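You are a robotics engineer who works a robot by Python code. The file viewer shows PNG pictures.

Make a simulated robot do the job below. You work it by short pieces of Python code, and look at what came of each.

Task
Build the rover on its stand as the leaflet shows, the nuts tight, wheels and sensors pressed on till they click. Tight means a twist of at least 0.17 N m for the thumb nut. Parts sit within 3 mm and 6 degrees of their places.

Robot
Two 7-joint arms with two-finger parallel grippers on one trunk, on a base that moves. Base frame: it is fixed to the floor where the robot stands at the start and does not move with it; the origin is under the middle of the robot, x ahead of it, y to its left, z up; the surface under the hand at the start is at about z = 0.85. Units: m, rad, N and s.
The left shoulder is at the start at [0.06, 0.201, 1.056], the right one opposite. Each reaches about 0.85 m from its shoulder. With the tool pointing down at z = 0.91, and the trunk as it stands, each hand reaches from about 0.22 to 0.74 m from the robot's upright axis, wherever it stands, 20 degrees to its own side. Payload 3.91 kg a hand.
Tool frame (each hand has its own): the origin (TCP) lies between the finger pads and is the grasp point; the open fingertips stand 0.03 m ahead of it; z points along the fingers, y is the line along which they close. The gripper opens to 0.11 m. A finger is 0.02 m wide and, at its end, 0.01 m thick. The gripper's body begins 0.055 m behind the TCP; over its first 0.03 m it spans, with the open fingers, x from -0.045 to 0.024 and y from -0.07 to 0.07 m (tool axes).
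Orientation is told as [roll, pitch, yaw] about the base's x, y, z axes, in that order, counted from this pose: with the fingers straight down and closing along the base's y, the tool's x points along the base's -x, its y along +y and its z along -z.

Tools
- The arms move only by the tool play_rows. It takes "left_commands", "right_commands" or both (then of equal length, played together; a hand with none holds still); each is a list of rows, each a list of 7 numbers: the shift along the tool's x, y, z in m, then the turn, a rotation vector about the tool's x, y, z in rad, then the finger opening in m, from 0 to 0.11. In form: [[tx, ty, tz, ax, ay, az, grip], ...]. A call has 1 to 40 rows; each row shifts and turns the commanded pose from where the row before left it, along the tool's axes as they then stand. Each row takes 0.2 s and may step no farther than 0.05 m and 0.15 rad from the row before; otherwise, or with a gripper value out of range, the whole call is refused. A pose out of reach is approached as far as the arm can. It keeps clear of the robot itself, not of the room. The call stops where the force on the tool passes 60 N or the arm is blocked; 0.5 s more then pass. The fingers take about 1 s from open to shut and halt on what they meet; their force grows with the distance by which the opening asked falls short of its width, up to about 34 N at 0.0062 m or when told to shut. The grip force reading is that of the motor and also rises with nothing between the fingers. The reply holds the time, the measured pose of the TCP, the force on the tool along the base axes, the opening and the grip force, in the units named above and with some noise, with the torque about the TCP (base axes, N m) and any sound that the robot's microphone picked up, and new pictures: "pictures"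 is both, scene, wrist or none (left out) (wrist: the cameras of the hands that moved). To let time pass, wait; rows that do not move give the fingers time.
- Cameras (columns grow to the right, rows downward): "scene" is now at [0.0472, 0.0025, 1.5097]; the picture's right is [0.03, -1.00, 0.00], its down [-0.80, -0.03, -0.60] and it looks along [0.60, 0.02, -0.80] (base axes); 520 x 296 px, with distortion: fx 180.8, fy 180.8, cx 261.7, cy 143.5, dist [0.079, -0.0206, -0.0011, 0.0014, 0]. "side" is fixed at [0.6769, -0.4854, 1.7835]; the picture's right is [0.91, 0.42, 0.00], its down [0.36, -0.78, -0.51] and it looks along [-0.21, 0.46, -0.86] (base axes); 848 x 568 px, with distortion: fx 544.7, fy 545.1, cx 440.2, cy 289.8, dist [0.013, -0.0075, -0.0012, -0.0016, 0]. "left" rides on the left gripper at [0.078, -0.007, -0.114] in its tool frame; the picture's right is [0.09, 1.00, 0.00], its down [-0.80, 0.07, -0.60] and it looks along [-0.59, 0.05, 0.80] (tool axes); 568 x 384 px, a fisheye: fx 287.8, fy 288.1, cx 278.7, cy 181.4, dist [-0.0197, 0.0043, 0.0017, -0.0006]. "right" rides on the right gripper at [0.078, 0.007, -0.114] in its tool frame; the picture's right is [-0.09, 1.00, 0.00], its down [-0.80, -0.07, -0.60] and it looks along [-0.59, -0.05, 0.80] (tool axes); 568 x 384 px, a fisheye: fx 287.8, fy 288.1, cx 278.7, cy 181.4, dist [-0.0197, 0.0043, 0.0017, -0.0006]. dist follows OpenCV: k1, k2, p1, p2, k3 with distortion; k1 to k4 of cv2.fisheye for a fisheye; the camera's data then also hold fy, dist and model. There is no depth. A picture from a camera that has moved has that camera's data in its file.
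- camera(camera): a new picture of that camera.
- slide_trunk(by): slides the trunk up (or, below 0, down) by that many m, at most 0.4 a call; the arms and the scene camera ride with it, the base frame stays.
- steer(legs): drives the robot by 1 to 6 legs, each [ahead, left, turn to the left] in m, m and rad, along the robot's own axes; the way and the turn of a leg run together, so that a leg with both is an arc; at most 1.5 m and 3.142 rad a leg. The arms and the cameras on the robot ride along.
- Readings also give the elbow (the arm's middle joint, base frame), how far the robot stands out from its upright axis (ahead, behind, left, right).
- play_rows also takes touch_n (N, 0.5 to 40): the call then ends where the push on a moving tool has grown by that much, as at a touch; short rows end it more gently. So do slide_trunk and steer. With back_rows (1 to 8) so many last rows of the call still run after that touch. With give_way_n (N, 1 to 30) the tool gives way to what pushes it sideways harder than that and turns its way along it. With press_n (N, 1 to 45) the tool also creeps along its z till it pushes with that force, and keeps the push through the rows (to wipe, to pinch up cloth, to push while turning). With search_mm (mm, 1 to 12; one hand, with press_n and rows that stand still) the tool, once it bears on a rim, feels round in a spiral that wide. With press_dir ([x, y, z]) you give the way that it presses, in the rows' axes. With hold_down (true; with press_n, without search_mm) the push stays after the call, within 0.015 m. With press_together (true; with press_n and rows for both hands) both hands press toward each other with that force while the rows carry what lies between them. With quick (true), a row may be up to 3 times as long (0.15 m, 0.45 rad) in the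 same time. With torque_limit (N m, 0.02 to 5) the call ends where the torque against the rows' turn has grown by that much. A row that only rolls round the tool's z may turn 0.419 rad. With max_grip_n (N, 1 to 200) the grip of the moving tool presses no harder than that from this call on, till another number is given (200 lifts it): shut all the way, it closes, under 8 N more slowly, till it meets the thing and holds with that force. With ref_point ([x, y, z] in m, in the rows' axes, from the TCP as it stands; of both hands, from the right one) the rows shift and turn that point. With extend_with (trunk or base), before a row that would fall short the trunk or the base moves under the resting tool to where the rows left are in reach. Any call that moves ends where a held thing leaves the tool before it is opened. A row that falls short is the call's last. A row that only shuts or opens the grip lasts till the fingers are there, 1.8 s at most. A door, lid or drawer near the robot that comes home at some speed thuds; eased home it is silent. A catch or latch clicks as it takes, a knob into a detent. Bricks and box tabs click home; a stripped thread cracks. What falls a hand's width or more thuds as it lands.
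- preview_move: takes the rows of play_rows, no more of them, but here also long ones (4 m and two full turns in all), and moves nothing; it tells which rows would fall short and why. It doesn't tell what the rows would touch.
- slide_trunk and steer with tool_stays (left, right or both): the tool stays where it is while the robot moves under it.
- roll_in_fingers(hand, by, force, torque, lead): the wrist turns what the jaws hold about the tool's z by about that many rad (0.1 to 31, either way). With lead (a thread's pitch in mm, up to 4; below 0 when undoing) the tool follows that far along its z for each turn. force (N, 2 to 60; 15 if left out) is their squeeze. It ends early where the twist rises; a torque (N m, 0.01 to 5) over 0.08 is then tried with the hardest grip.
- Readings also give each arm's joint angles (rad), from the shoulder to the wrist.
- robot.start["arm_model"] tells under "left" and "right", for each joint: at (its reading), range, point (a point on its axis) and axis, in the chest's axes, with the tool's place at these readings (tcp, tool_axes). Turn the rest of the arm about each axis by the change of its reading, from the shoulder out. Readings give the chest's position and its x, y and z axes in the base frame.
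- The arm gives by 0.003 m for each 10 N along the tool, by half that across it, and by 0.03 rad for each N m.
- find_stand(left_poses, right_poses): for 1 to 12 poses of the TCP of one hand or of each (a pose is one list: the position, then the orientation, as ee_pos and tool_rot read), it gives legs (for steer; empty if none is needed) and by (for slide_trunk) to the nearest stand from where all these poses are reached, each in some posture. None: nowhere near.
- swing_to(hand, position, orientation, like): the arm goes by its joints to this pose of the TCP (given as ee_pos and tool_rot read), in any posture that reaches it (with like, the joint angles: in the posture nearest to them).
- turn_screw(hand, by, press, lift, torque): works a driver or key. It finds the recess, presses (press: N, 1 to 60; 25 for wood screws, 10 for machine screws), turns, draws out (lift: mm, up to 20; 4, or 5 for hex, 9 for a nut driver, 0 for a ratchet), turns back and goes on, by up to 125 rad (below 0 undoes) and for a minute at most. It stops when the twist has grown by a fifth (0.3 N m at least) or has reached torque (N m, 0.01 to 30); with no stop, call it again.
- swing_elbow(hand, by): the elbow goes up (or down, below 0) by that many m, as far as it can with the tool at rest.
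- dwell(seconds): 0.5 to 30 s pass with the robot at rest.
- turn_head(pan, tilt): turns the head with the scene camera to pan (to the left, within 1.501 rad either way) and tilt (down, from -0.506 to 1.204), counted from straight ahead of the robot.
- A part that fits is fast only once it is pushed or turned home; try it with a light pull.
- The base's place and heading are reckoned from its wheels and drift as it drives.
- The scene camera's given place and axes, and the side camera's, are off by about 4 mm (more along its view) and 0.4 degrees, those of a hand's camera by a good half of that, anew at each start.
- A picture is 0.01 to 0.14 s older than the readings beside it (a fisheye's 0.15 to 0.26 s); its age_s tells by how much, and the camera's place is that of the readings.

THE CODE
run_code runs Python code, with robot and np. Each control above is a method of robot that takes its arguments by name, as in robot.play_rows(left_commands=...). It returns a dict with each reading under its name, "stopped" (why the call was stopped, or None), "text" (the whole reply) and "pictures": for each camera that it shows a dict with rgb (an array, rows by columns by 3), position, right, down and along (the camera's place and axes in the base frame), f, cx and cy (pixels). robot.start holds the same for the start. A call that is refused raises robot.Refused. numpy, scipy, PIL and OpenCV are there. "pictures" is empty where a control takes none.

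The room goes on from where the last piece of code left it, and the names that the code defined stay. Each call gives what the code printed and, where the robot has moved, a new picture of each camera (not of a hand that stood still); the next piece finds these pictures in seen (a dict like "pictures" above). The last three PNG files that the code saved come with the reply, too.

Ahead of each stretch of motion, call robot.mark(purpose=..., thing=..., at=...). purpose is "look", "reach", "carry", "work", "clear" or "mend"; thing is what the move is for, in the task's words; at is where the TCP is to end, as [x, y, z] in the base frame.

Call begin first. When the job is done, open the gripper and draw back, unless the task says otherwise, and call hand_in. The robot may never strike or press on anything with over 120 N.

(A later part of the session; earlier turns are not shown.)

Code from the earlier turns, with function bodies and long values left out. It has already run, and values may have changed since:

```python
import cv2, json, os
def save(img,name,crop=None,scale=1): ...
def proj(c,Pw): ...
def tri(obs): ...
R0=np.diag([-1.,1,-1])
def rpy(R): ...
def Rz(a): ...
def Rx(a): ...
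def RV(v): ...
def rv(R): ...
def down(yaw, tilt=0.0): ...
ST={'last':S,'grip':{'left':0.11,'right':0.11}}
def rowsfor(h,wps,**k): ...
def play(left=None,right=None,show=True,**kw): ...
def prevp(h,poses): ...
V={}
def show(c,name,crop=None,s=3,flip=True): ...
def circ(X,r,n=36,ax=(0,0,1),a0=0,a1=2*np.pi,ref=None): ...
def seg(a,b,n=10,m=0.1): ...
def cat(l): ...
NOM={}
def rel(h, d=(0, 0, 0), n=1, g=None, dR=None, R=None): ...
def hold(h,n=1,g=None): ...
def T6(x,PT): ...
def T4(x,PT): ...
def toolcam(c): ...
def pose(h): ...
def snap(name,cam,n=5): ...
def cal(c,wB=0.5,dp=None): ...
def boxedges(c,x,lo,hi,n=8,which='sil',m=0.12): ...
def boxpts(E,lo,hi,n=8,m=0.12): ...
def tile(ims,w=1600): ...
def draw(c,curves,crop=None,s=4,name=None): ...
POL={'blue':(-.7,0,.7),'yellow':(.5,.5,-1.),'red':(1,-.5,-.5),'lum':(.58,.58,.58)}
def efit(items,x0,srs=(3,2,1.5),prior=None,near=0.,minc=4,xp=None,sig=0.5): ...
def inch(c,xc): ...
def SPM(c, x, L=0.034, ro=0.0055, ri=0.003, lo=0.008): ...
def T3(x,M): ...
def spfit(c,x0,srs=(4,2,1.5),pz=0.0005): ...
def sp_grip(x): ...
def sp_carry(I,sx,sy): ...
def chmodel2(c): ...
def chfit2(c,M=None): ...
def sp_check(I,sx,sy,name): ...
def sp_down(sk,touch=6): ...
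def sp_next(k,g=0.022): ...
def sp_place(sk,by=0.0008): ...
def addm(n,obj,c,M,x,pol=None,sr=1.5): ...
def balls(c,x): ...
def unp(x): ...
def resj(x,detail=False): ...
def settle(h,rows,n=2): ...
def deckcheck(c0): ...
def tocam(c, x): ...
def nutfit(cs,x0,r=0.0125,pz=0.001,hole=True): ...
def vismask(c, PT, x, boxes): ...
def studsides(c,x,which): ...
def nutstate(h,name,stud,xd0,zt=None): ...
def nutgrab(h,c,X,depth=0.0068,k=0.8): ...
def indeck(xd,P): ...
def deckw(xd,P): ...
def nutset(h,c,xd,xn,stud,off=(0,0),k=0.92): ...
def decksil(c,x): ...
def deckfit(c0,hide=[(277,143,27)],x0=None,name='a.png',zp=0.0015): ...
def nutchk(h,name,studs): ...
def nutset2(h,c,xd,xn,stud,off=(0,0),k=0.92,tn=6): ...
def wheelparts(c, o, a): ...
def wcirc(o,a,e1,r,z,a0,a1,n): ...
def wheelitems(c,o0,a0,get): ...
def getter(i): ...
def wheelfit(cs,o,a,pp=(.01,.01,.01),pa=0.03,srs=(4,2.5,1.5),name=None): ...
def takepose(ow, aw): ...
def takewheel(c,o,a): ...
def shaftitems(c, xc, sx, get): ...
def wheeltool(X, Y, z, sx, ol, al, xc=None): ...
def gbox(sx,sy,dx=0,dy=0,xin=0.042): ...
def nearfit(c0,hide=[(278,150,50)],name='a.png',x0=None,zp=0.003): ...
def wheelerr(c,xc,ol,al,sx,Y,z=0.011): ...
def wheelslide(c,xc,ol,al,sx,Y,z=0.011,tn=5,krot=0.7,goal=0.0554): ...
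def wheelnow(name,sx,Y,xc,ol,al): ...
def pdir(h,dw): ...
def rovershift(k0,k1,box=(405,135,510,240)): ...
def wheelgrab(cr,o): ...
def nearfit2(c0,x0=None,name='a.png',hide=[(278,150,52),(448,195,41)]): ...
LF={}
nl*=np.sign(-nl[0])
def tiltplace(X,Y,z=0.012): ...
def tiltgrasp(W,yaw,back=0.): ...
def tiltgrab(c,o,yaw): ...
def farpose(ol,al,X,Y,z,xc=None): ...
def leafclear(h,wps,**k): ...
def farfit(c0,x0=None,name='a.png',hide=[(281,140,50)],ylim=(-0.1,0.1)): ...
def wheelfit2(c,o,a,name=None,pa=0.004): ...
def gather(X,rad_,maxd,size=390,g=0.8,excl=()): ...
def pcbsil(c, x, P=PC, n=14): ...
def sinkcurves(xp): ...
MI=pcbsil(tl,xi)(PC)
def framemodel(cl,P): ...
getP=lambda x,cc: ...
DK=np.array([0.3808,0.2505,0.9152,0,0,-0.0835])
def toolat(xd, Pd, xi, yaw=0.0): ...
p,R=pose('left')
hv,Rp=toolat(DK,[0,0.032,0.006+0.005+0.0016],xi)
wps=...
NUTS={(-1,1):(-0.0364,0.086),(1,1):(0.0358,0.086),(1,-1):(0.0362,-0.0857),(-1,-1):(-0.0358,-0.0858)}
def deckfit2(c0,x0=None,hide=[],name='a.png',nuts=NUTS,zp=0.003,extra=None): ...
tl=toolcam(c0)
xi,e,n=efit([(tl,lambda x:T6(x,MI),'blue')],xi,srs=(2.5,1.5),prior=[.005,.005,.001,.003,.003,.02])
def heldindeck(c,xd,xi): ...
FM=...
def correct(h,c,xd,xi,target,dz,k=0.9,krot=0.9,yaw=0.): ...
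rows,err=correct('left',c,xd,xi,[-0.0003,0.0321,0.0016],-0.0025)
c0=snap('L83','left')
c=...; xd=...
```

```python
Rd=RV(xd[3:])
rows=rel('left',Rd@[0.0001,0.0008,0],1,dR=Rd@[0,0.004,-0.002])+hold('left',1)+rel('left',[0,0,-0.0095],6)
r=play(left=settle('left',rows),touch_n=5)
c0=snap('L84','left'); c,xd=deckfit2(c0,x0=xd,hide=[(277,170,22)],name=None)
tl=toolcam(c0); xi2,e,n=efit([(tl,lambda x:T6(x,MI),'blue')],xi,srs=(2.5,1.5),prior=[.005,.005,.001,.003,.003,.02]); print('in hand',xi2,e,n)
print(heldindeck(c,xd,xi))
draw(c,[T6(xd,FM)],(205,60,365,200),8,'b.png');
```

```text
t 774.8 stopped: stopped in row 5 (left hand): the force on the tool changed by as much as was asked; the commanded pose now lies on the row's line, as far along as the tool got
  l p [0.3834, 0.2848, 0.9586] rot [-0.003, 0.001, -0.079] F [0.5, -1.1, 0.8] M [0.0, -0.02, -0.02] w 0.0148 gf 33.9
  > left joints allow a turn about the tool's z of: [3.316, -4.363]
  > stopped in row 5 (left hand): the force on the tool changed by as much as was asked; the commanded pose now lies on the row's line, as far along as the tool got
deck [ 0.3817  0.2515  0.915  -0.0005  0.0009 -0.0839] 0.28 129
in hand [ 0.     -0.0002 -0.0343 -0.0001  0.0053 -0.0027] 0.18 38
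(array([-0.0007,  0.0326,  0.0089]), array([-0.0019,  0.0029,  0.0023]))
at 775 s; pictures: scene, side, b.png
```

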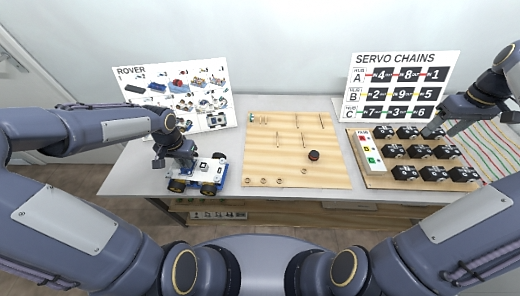

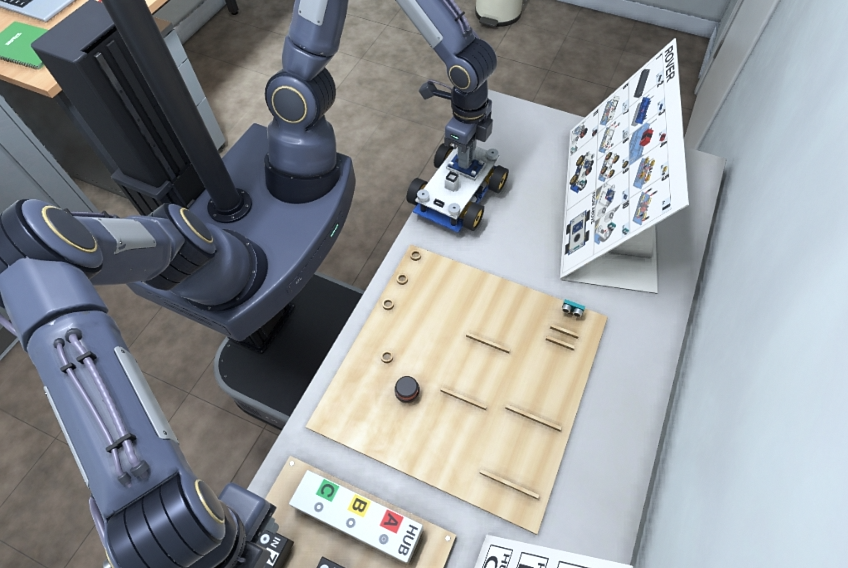

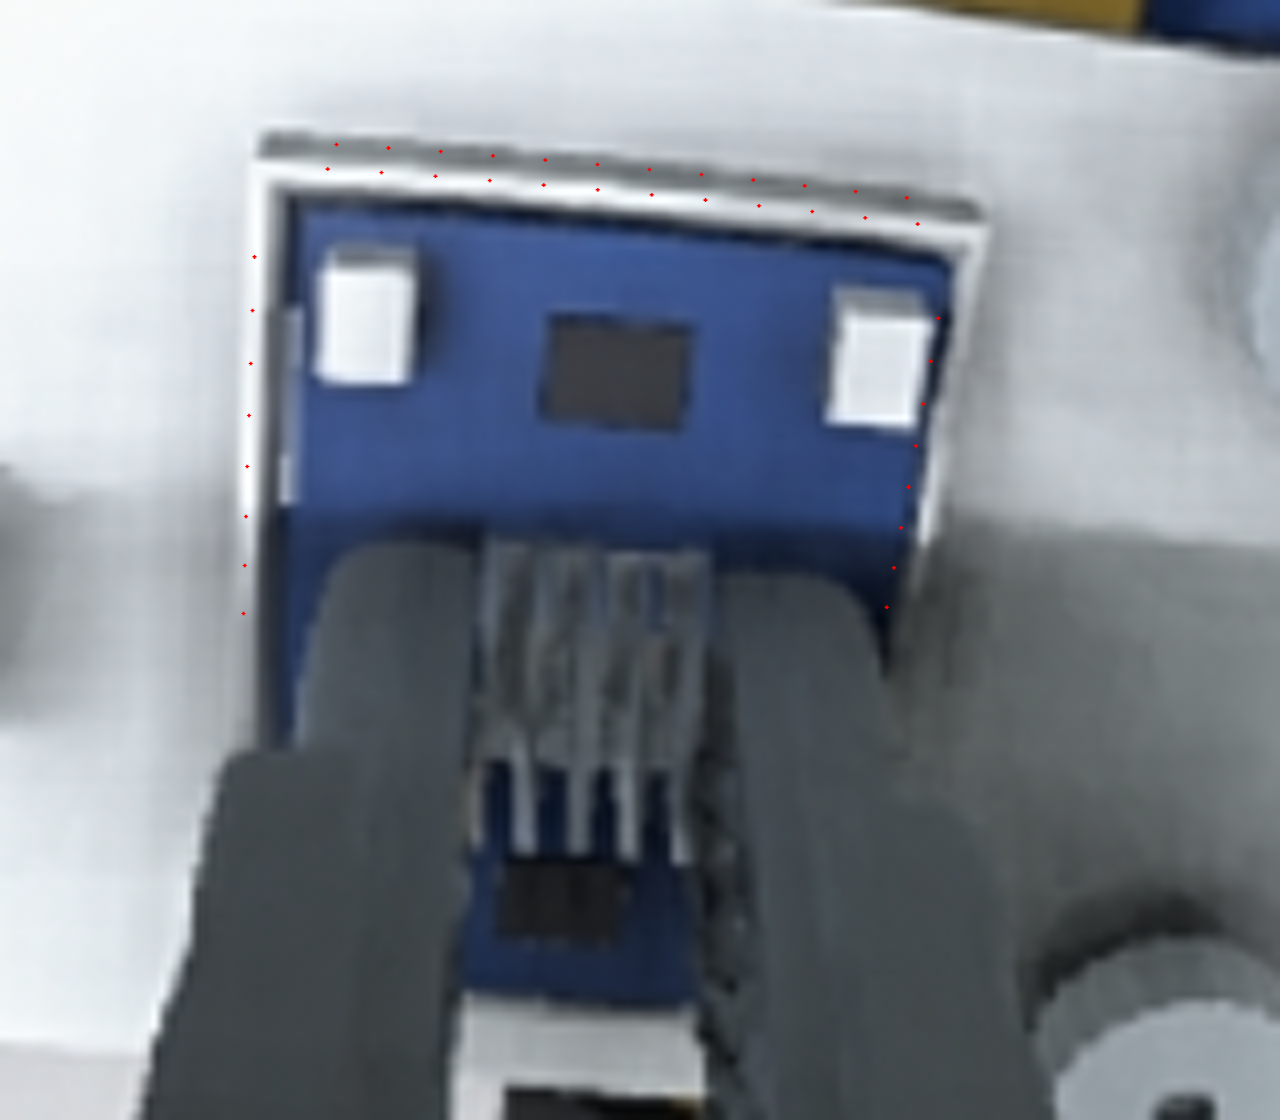

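```python
r=play(left=rel('left',Rd@[0.0001,-0.0006,0],1)+hold('left',1),show=False)
r=play(left=hold('left',3),press_n=7,search_mm=1.5)
c0=snap('L85','left'); c,xd=deckfit2(c0,x0=xd,hide=[(277,170,22)],name=None)
tl=toolcam(c0); xi2,e,n=efit([(tl,lambda x:T6(x,MI),'blue')],xi,srs=(2.5,1.5),prior=[.005,.005,.001,.003,.003,.02]); print('in hand',xi2,e,n)
print(heldindeck(c,xd,xi))
draw(c,[T6(xd,FM)],(205,60,365,200),8,'b.png');
```

```text
t 792.9 stopped: None
  l p [0.3836, 0.2822, 0.9533] rot [0.002, 0.0, -0.084] F [0.9, 2.2, 6.4] M [-0.02, 0.09, -0.06] w 0.0148 gf 34.1
  > left_mean force: [-0.9, -3.74, 6.55]
  > right_mean force: [0.03, -0.01, 0.0]
  > left joints allow a turn about the tool's z of: [3.316, -4.363]
  > the left tool went since the first touch: [-0.0007, -0.0008, 0.0]
deck [ 0.3812  0.2511  0.9152 -0.0011  0.0012 -0.0817] 0.28 129
in hand [ 0.0014 -0.0003 -0.034  -0.0001  0.004  -0.01  ] 0.15 21
(array([-0.001 ,  0.0314,  0.0031]), array([ 0.0031,  0.0023, -0.0048]))
at 793 s; pictures: scene, left, side, b.png
```

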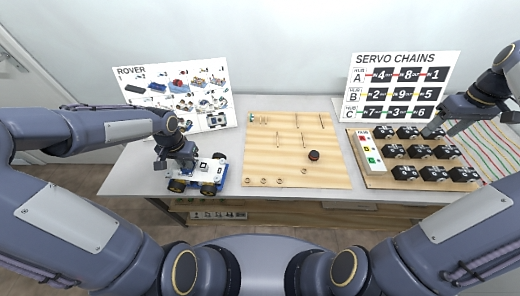

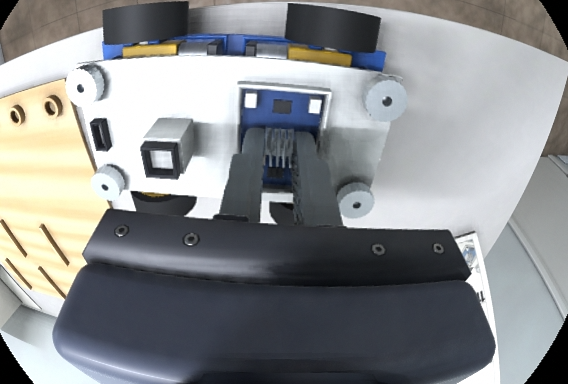

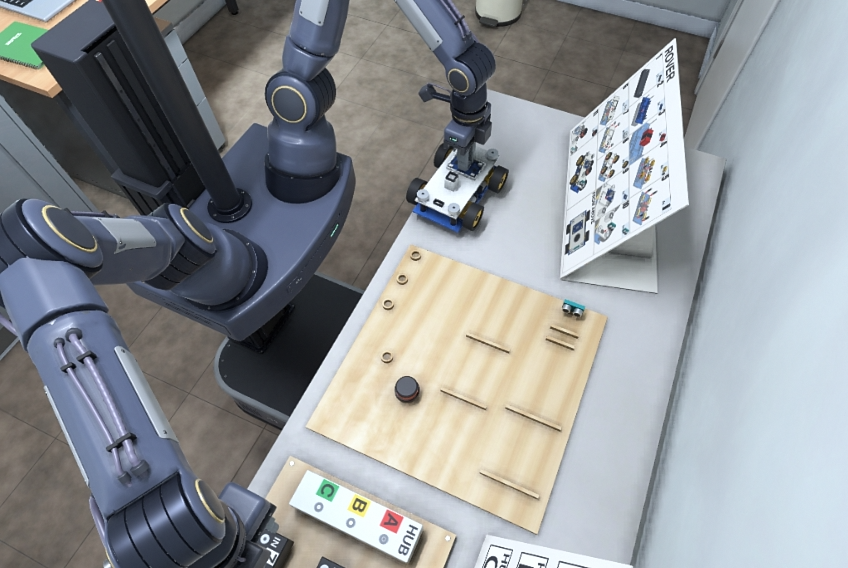

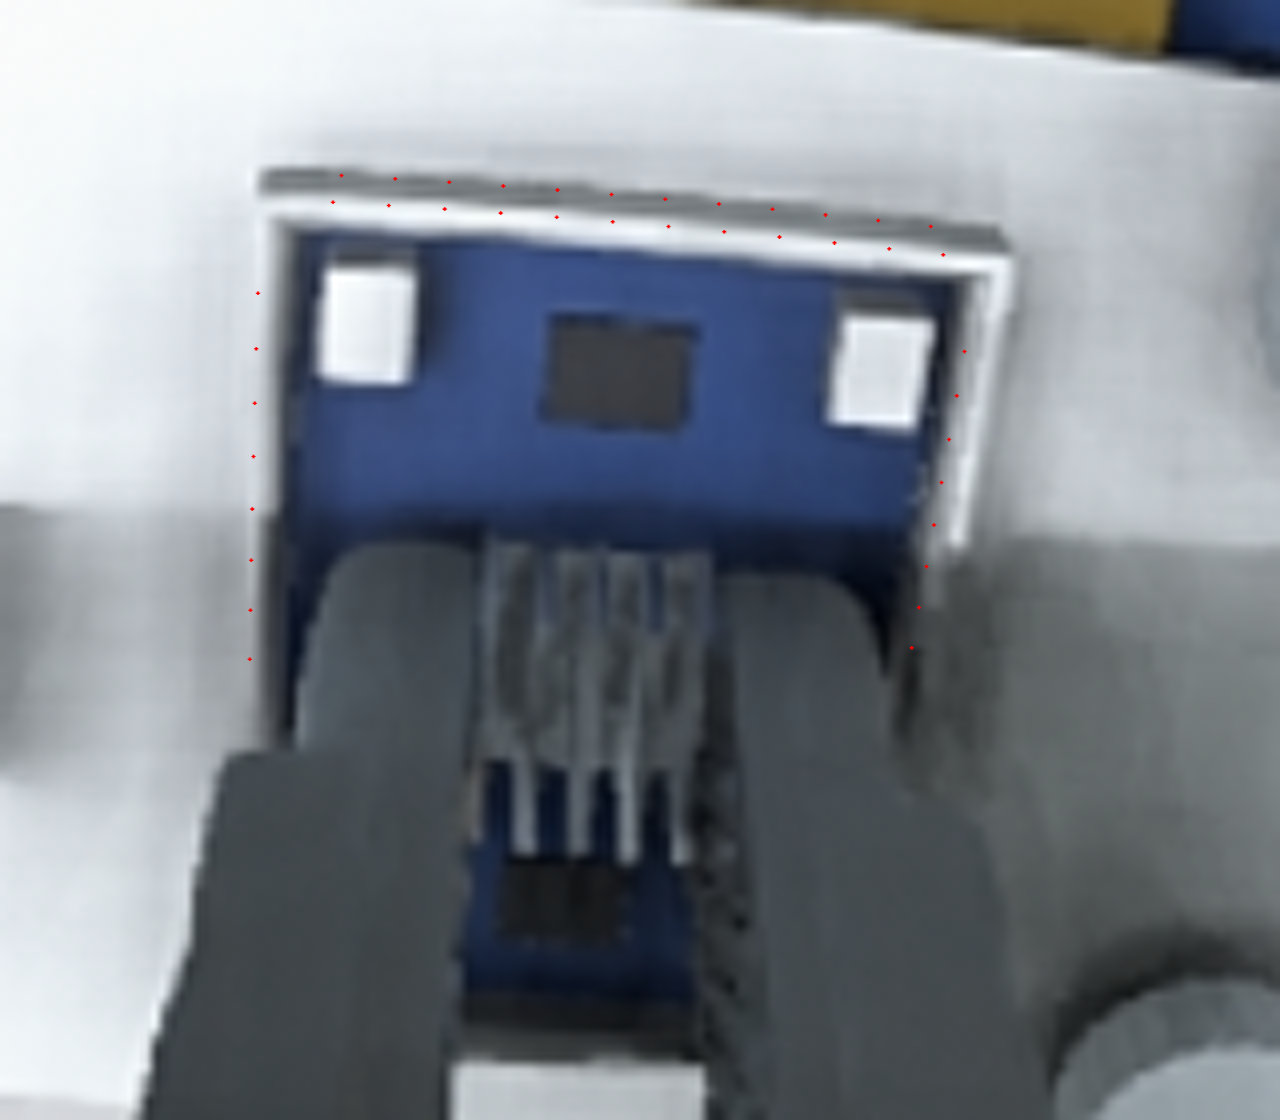

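```python
XU=np.array([0.705,0.075,0.875]); ks,ims=gather(XU,0.04,0.42); print(ks); save(tile(ims[:16],1600),'a.png')
save(tile([cv2.resize(V[k]['rgb'][y0:y1,x0:x1],None,fx=9,fy=9,interpolation=cv2.INTER_CUBIC) for k,(x0,y0,x1,y1) in(('L70',(445,125,525,205)),('L69',(430,110,510,190)),('S12',(550,290,600,330)))],1900),'b.png')
```

```text
[('R1', np.float64(0.377), 53), ('L24', np.float64(0.404), 63), ('L25', np.float64(0.392), 67), ('L32', np.float64(0.406), 57), ('L33', np.float64(0.381), 64), ('R17', np.float64(0.409), 68), ('R18', np.float64(0.393), 57), ('L69', np.float64(0.224), 78), ('L70', np.float64(0.204), 81)]
at 793 s; pictures: a.png, b.png
```

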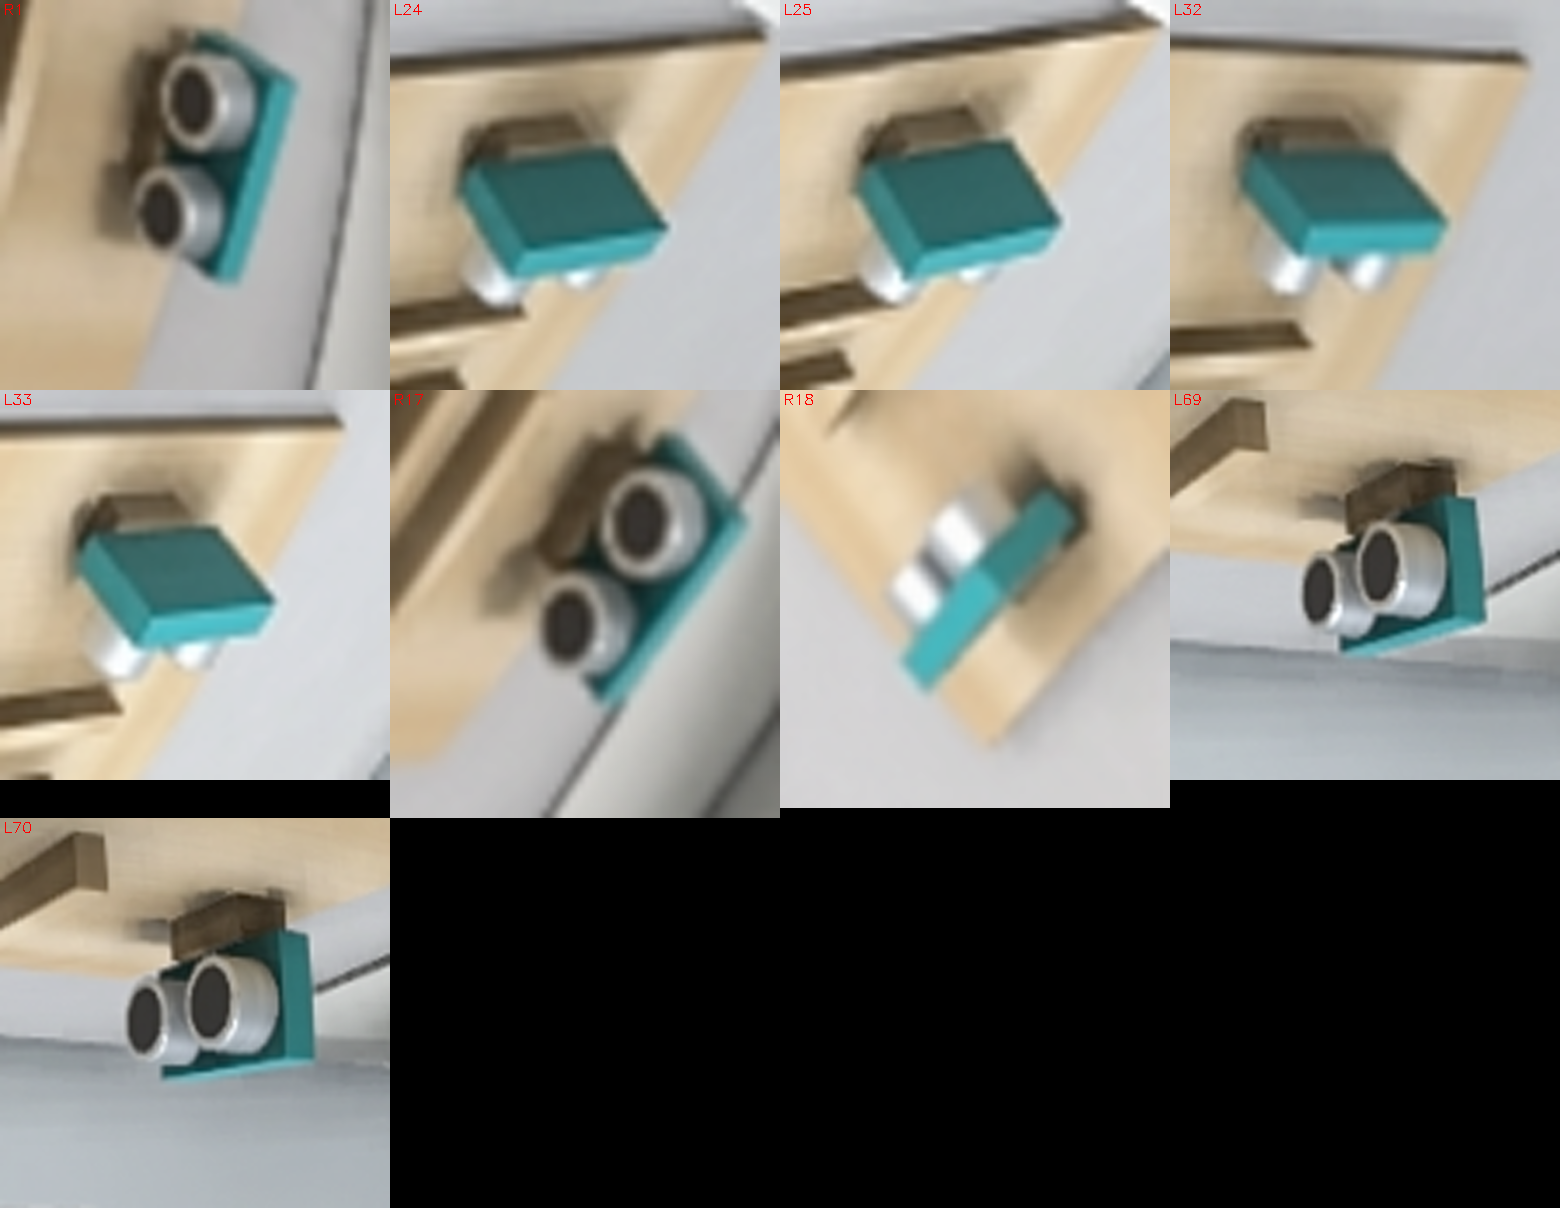

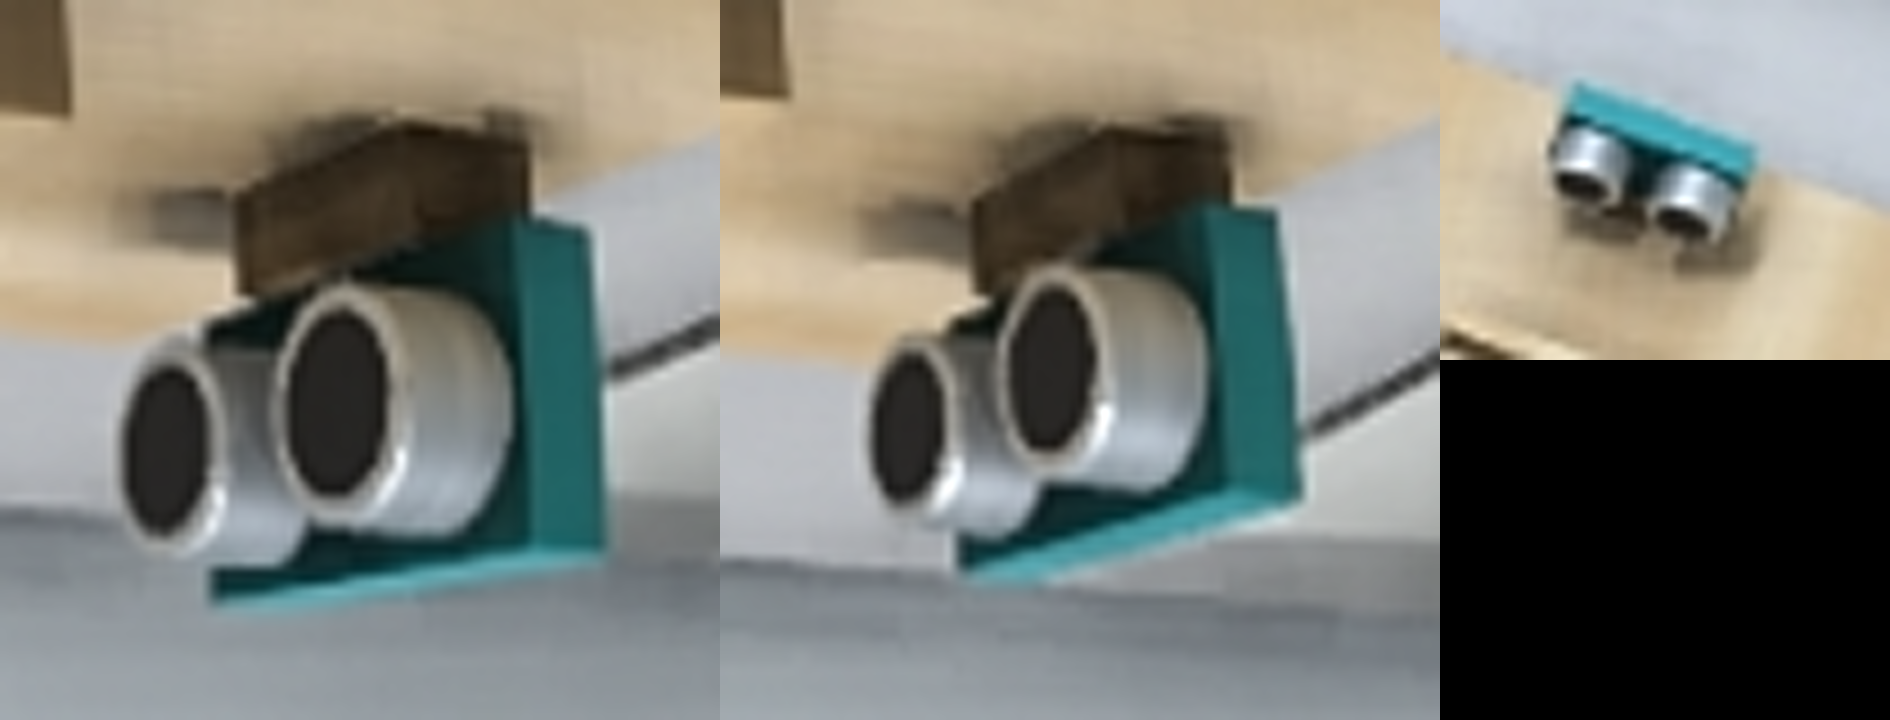

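```python
POL['teal']=(-1,0.4,0.6)
c69,c70=cal(V['L69']),cal(V['L70']); S=cal(V['S12'])
def px(x0,y0,u,v,ox=0): return np.array([x0+(u-ox+0.5)/9-0.5,y0+(v+0.5)/9-0.5])
# near top corners (front/back) and far top front corner
A,res=tri([(c70,px(445,125,530,547)),(c69,px(430,110,1227,487,720)),(S,px(550,290,1563,112,1440))]); print(A,res)
B,res=tri([(c70,px(445,125,606,545)),(c69,px(430,110,1302,493,720)),(S,px(550,290,1577,85,1440))]); print(B,res)
C,res=tri([(c70,px(445,125,210,603)),(c69,px(430,110,958,578,720)),(S,px(550,290,1743,180,1440))]); print(C,res)
```

```text
[0.6764 0.0725 0.8854] [array([-0.1, -0.9]), array([-1.9, -0.2]), array([-0.2, -0.8])]
[0.6768 0.0805 0.8849] [array([-0.2, -0.7]), array([-2.1, -0.5]), array([-0.2, -0.9])]
[0.7155 0.0727 0.886 ] [array([-0.3, -0.4]), array([-1.9, -0.7]), array([-0.1, -1. ])]
at 793 s; pictures: none, as the robot has not moved
```

```python
keys=['L69','L70','L33','L32','L25','R18','R1','R17']; cs=[cal(V[k]) for k in keys]
f=lambda x:([-x[4]/2,-x[5]/2,-x[6]],[x[4]/2,x[5]/2,0]); X0=np.r_[0.696,0.0765,0.8855,0,0.040,0.008,0.022]
its=[]
for i,cc in enumerate(cs):
    E=boxedges(cc,X0[:4],*f(X0),which='sil')
    its.append((cc,(lambda E,i:lambda x:T4(np.r_[x[:3]+x[7+3*i:10+3*i],x[3]],boxpts(E,*f(x))))(E,i),'teal'))
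x,e,n=efit(its,np.r_[X0,np.zeros(3*len(cs))],srs=(3,2,1.5),prior=[.01,.01,.003,.1,.004,.003,.004]+[.001,.001,.0008]*len(cs)); print(x[:7],e,n); US=x[:7].copy()
save(tile([draw(it[0],[it[1](x)],None,7) for it in its],1800),'a.png')
p,R=pose('left')
for yw in(np.pi/2,-np.pi/2):
    g=US[:3]+[0,0,0.018]
    prevp('left',[(p+[0,0,0.05],R),([0.55,0.12,1.0],down(yw/2)),(g+[-0.02,0,0.03],down(yw)),(g+[0,0,0.02],down(yw)),(g,down(yw)),(g+[0.005,0,0.0],down(yw)),(g+[0.010,0,0.0],down(yw)),(g+[0.015,0,0.0],down(yw))])
print(ST['last']['text'] if 'text' in ST['last'] else '')
```

```text
[0.6958 0.0763 0.8864 0.0121 0.0391 0.0073 0.0219] 0.14 349
left left hand would fall short: row 7, 8 (row 7: joint 4 at its end (1 is at the shoulder); short by 0.004 m and 0.0 rad; no clear posture reaches the last pose from here; it does with the base 0.1 m ahead and 0.0 to the left; it does with the tool turned by [-0.017, -0.524, 0.0] rad about the base axes; with extend_with the robot looks for a place from which the rows are in reach)
left left hand would fall short: row 7, 8 (row 7: joint 4 at its end (1 is at the shoulder); short by 0.004 m and 0.0 rad; no clear posture reaches the last pose from here; it does with the base 0.1 m ahead and 0.0 to the left; it does with the tool turned by [-0.017, -0.524, 0.0] rad about the base axes; with extend_with the robot looks for a place from which the rows are in reach)
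clock: 792.9
left_ee_pos: [0.3836, 0.2822, 0.9533]
left_tool_rot: [0.002, 0.0, -0.084]
left_wrist_force: [0.9, 2.2, 6.4]
left_mean force: [-0.9, -3.74, 6.55]
left_moment: [-0.02, 0.09, -0.06]
left_width: 0.0148
left_grip_force: 34.1
left_joint angles: [0.194, 0.257, 0.079, 2.019, -0.483, 0.883, 0.113]
left_elbow: [0.1436, 0.3277, 1.3587]
right_ee_pos: [0.4487, -0.5199, 1.0909]
right_tool_rot: [0.005, -0.007, -0.002]
right_wrist_force: [1.0, -0.3, 0.3]
right_mean force: [0.03, -0.01, 0.0]
right_moment: [0.0, -0.01, 0.02]
right_width: 0.0596
right_grip_force: 0.1
right_joint angles: [0.531, 0.403, 0.031, 1.084, -0.312, 1.48, -0.504]
right_elbow: [0.173, -0.369, 1.3219]
left joints allow a turn about the tool's z of: [3.316, -4.363]
the left tool went since the first touch: [-0.0007, -0.0008, 0.0]
trunk travel left (down, up): [-0.499, 0.091]
robot x, y, heading: [-0.0011, 0.0001, -0.004]
stands out: [0.5, 0.287, 0.394, 0.577]
chest position: [0.0015, 0.0009, 1.0533]
chest axes: [[1.0, 0.0001, -0.0014], [-0.0001, 1.0, 0.0004], [0.0014, -0.0004, 1.0]]
head pan, tilt: [0.033, 0.922]
at 793 s; pictures: scene, side, a.png
```

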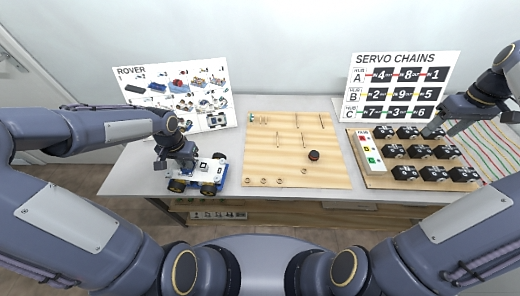

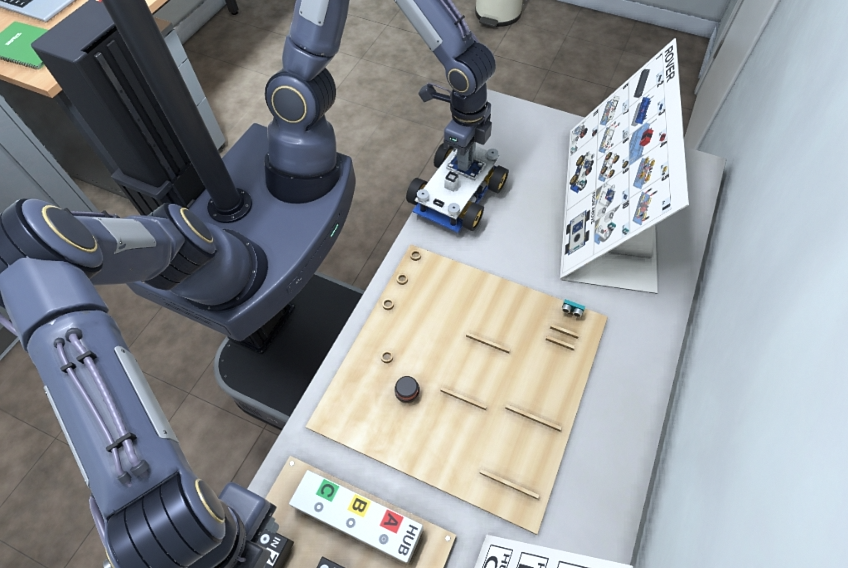

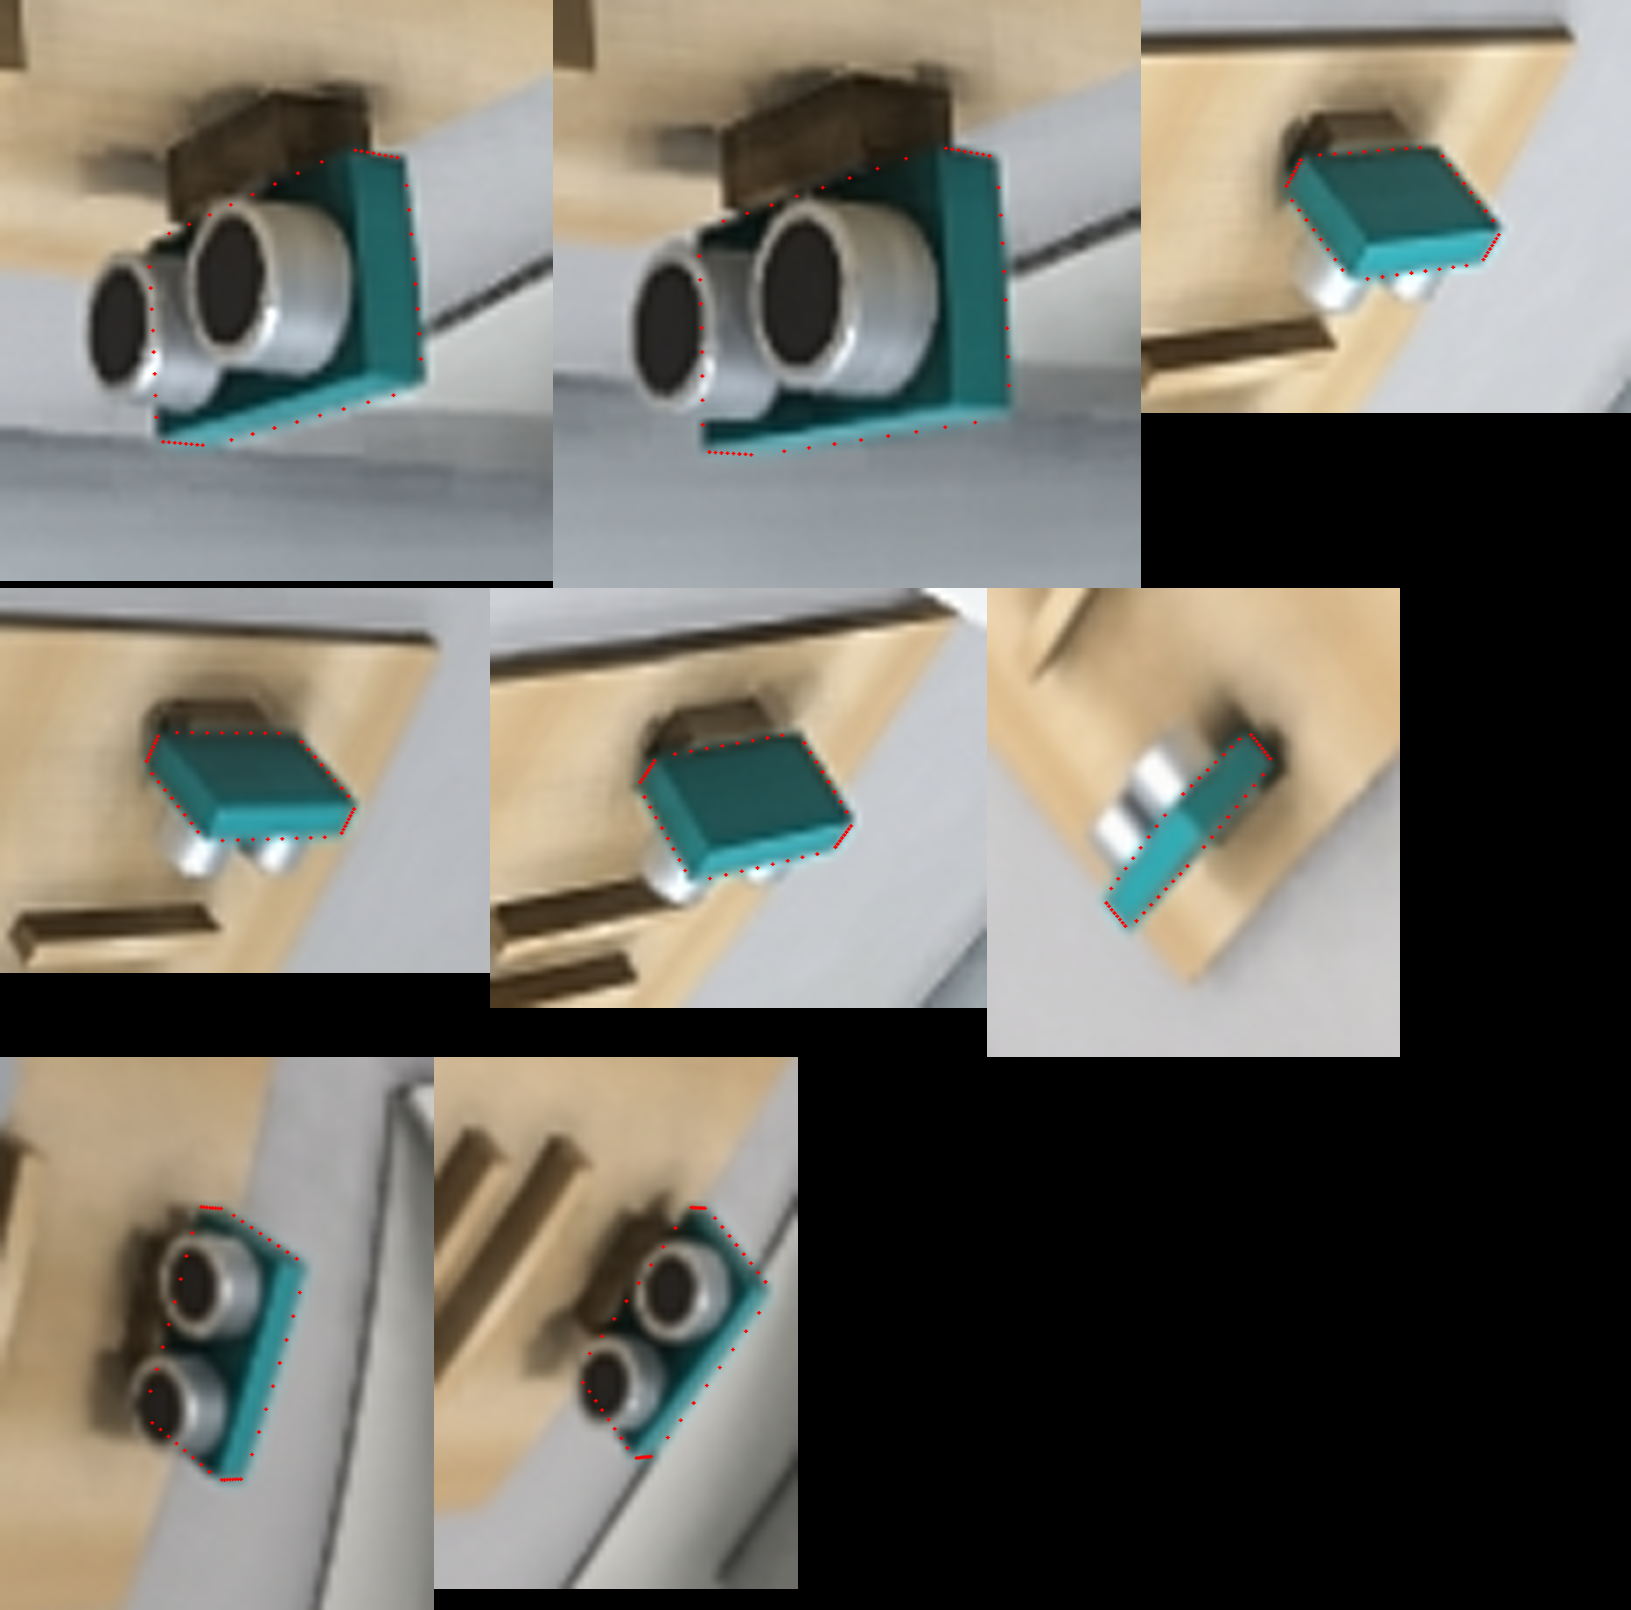

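```python
p,R=pose('left'); yw=-np.pi/2+US[3]; Rg=down(yw); hv=US[:3]+[-0.001,0,0.030+0.006]
wps=[dict(p=p+[0,0,0.05],R=R,g=0.022,v=0.12),dict(p=[0.50,0.14,1.01],R=down(-0.7),g=0.054),dict(p=hv+[-0.045,-0.005,0.035],R=Rg),dict(p=hv+[-0.006,0,0.012],v=0.12),dict(p=hv,v=0.05)]
print(leafclear('left',wps), leafclear('left',wps+[dict(p=hv-[0,0,0.02])]))
rows=settle('left',rowsfor('left',wps)); t=robot.preview_move(left_commands=rows)['text']; print(len(rows),t,[r_[6] for r_ in rows])
g=hv-[0,0,0.019]; cam=g+Rg@NOM['left'][0]; print('cam',cam,nl@(cam-LF['BR']))
```

```text
0.031178512351022723 0.02123206586252583
22 every row is in reach [0.022, 0.022, 0.022, 0.054, 0.054, 0.054, 0.054, 0.054, 0.054, 0.054, 0.054, 0.054, 0.054, 0.054, 0.054, 0.054, 0.054, 0.054, 0.054, 0.054, 0.054, 0.054]
cam [0.6868 0.1542 1.0174] 0.05360627360119492
at 793 s; pictures: scene, side
```

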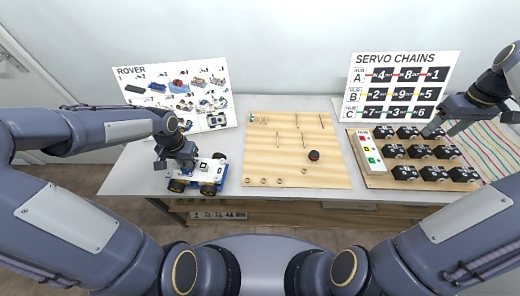

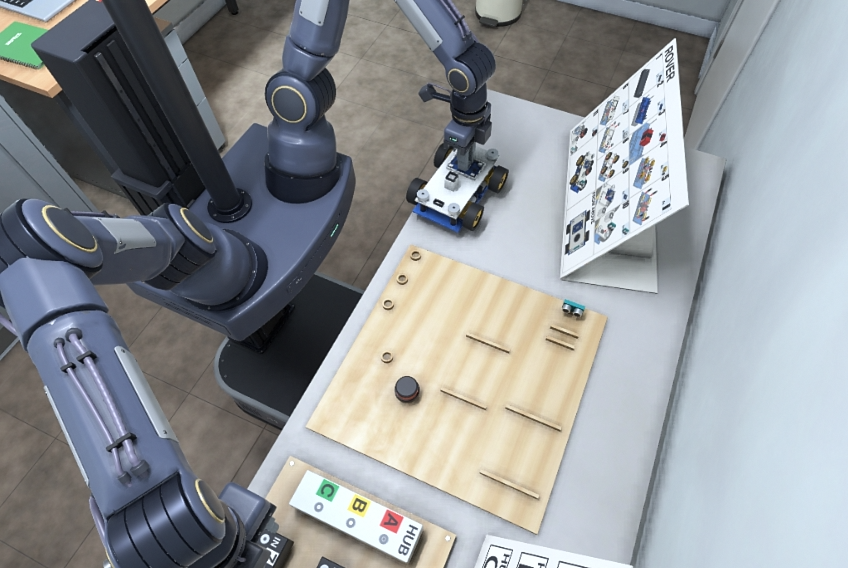

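```python
robot.mark(purpose='clear',thing='controller board',at=[float(p[0]),float(p[1]),float(p[2]+0.05)])
r=play(left=rel('left',[0,0.0003,0.0018],1)+hold('left',1,0.022))
p,R=pose('left'); wps[0]=dict(p=p+[0,0,0.05],R=R,g=0.022,v=0.12)
robot.mark(purpose='reach',thing='ultrasonic sensor',at=[float(v) for v in g])
rows=settle('left',rowsfor('left',wps))
r=play(left=rows); print(r['left_joint angles'])
c0=snap('L86','left'); c=cal(c0)
def usmodel(c,x,which='sil',hide_front=True):
    lo,hi=[-US[4]/2,-US[5]/2,-US[6]],[US[4]/2,US[5]/2,0]
    return boxpts(boxedges(c,x,lo,hi,which=which),lo,hi,n=10)
xu=np.r_[US[:3],0,0,US[3]]; M=usmodel(c,xu)
xu,e,n=efit([(c,lambda x:T6(x,M),'teal')],xu,srs=(5,2.5,1.5),prior=[.01,.01,.001,.01,.01,.05]); print(xu,e,n,xu[:3]-c['P'],rpy(c['R']))
draw(c,[T6(xu,M)],(200,70,360,190),8,'a.png'); show(snap('S13','side'),'b.png',crop=(400,120,700,380),s=4)
```

```text
t 793.7 stopped: None
  l p [0.3815, 0.2805, 0.9516] rot [0.002, 0.003, -0.112] F [0.1, 0.5, 0.6] M [0.0, 0.02, 0.05] w 0.0218 gf 0.0
  > left joints allow a turn about the tool's z of: [3.316, -4.363]
t 798.8 stopped: None
  l p [0.697, 0.0767, 0.9231] rot [0.003, -0.002, -1.553] F [-0.1, 0.3, 0.1] M [0.0, 0.03, 0.01] w 0.0536 gf 0.1
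  > left_mean force: [-0.14, 0.07, -0.06]
  > right_mean force: [-0.08, -0.01, -0.04]
  > left joints allow a turn about the tool's z of: [1.571, -4.363]
[-0.215, 1.515, 0.346, 0.021, -0.686, 1.676, -1.356]
[ 0.6965  0.0783  0.8873  0.0059 -0.0019  0.0178] 0.08 60 [-0.0002  0.001  -0.0363] [ 0.0019 -0.0027 -1.553 ]
at 799 s; pictures: scene, left, side, a.png, b.png
```

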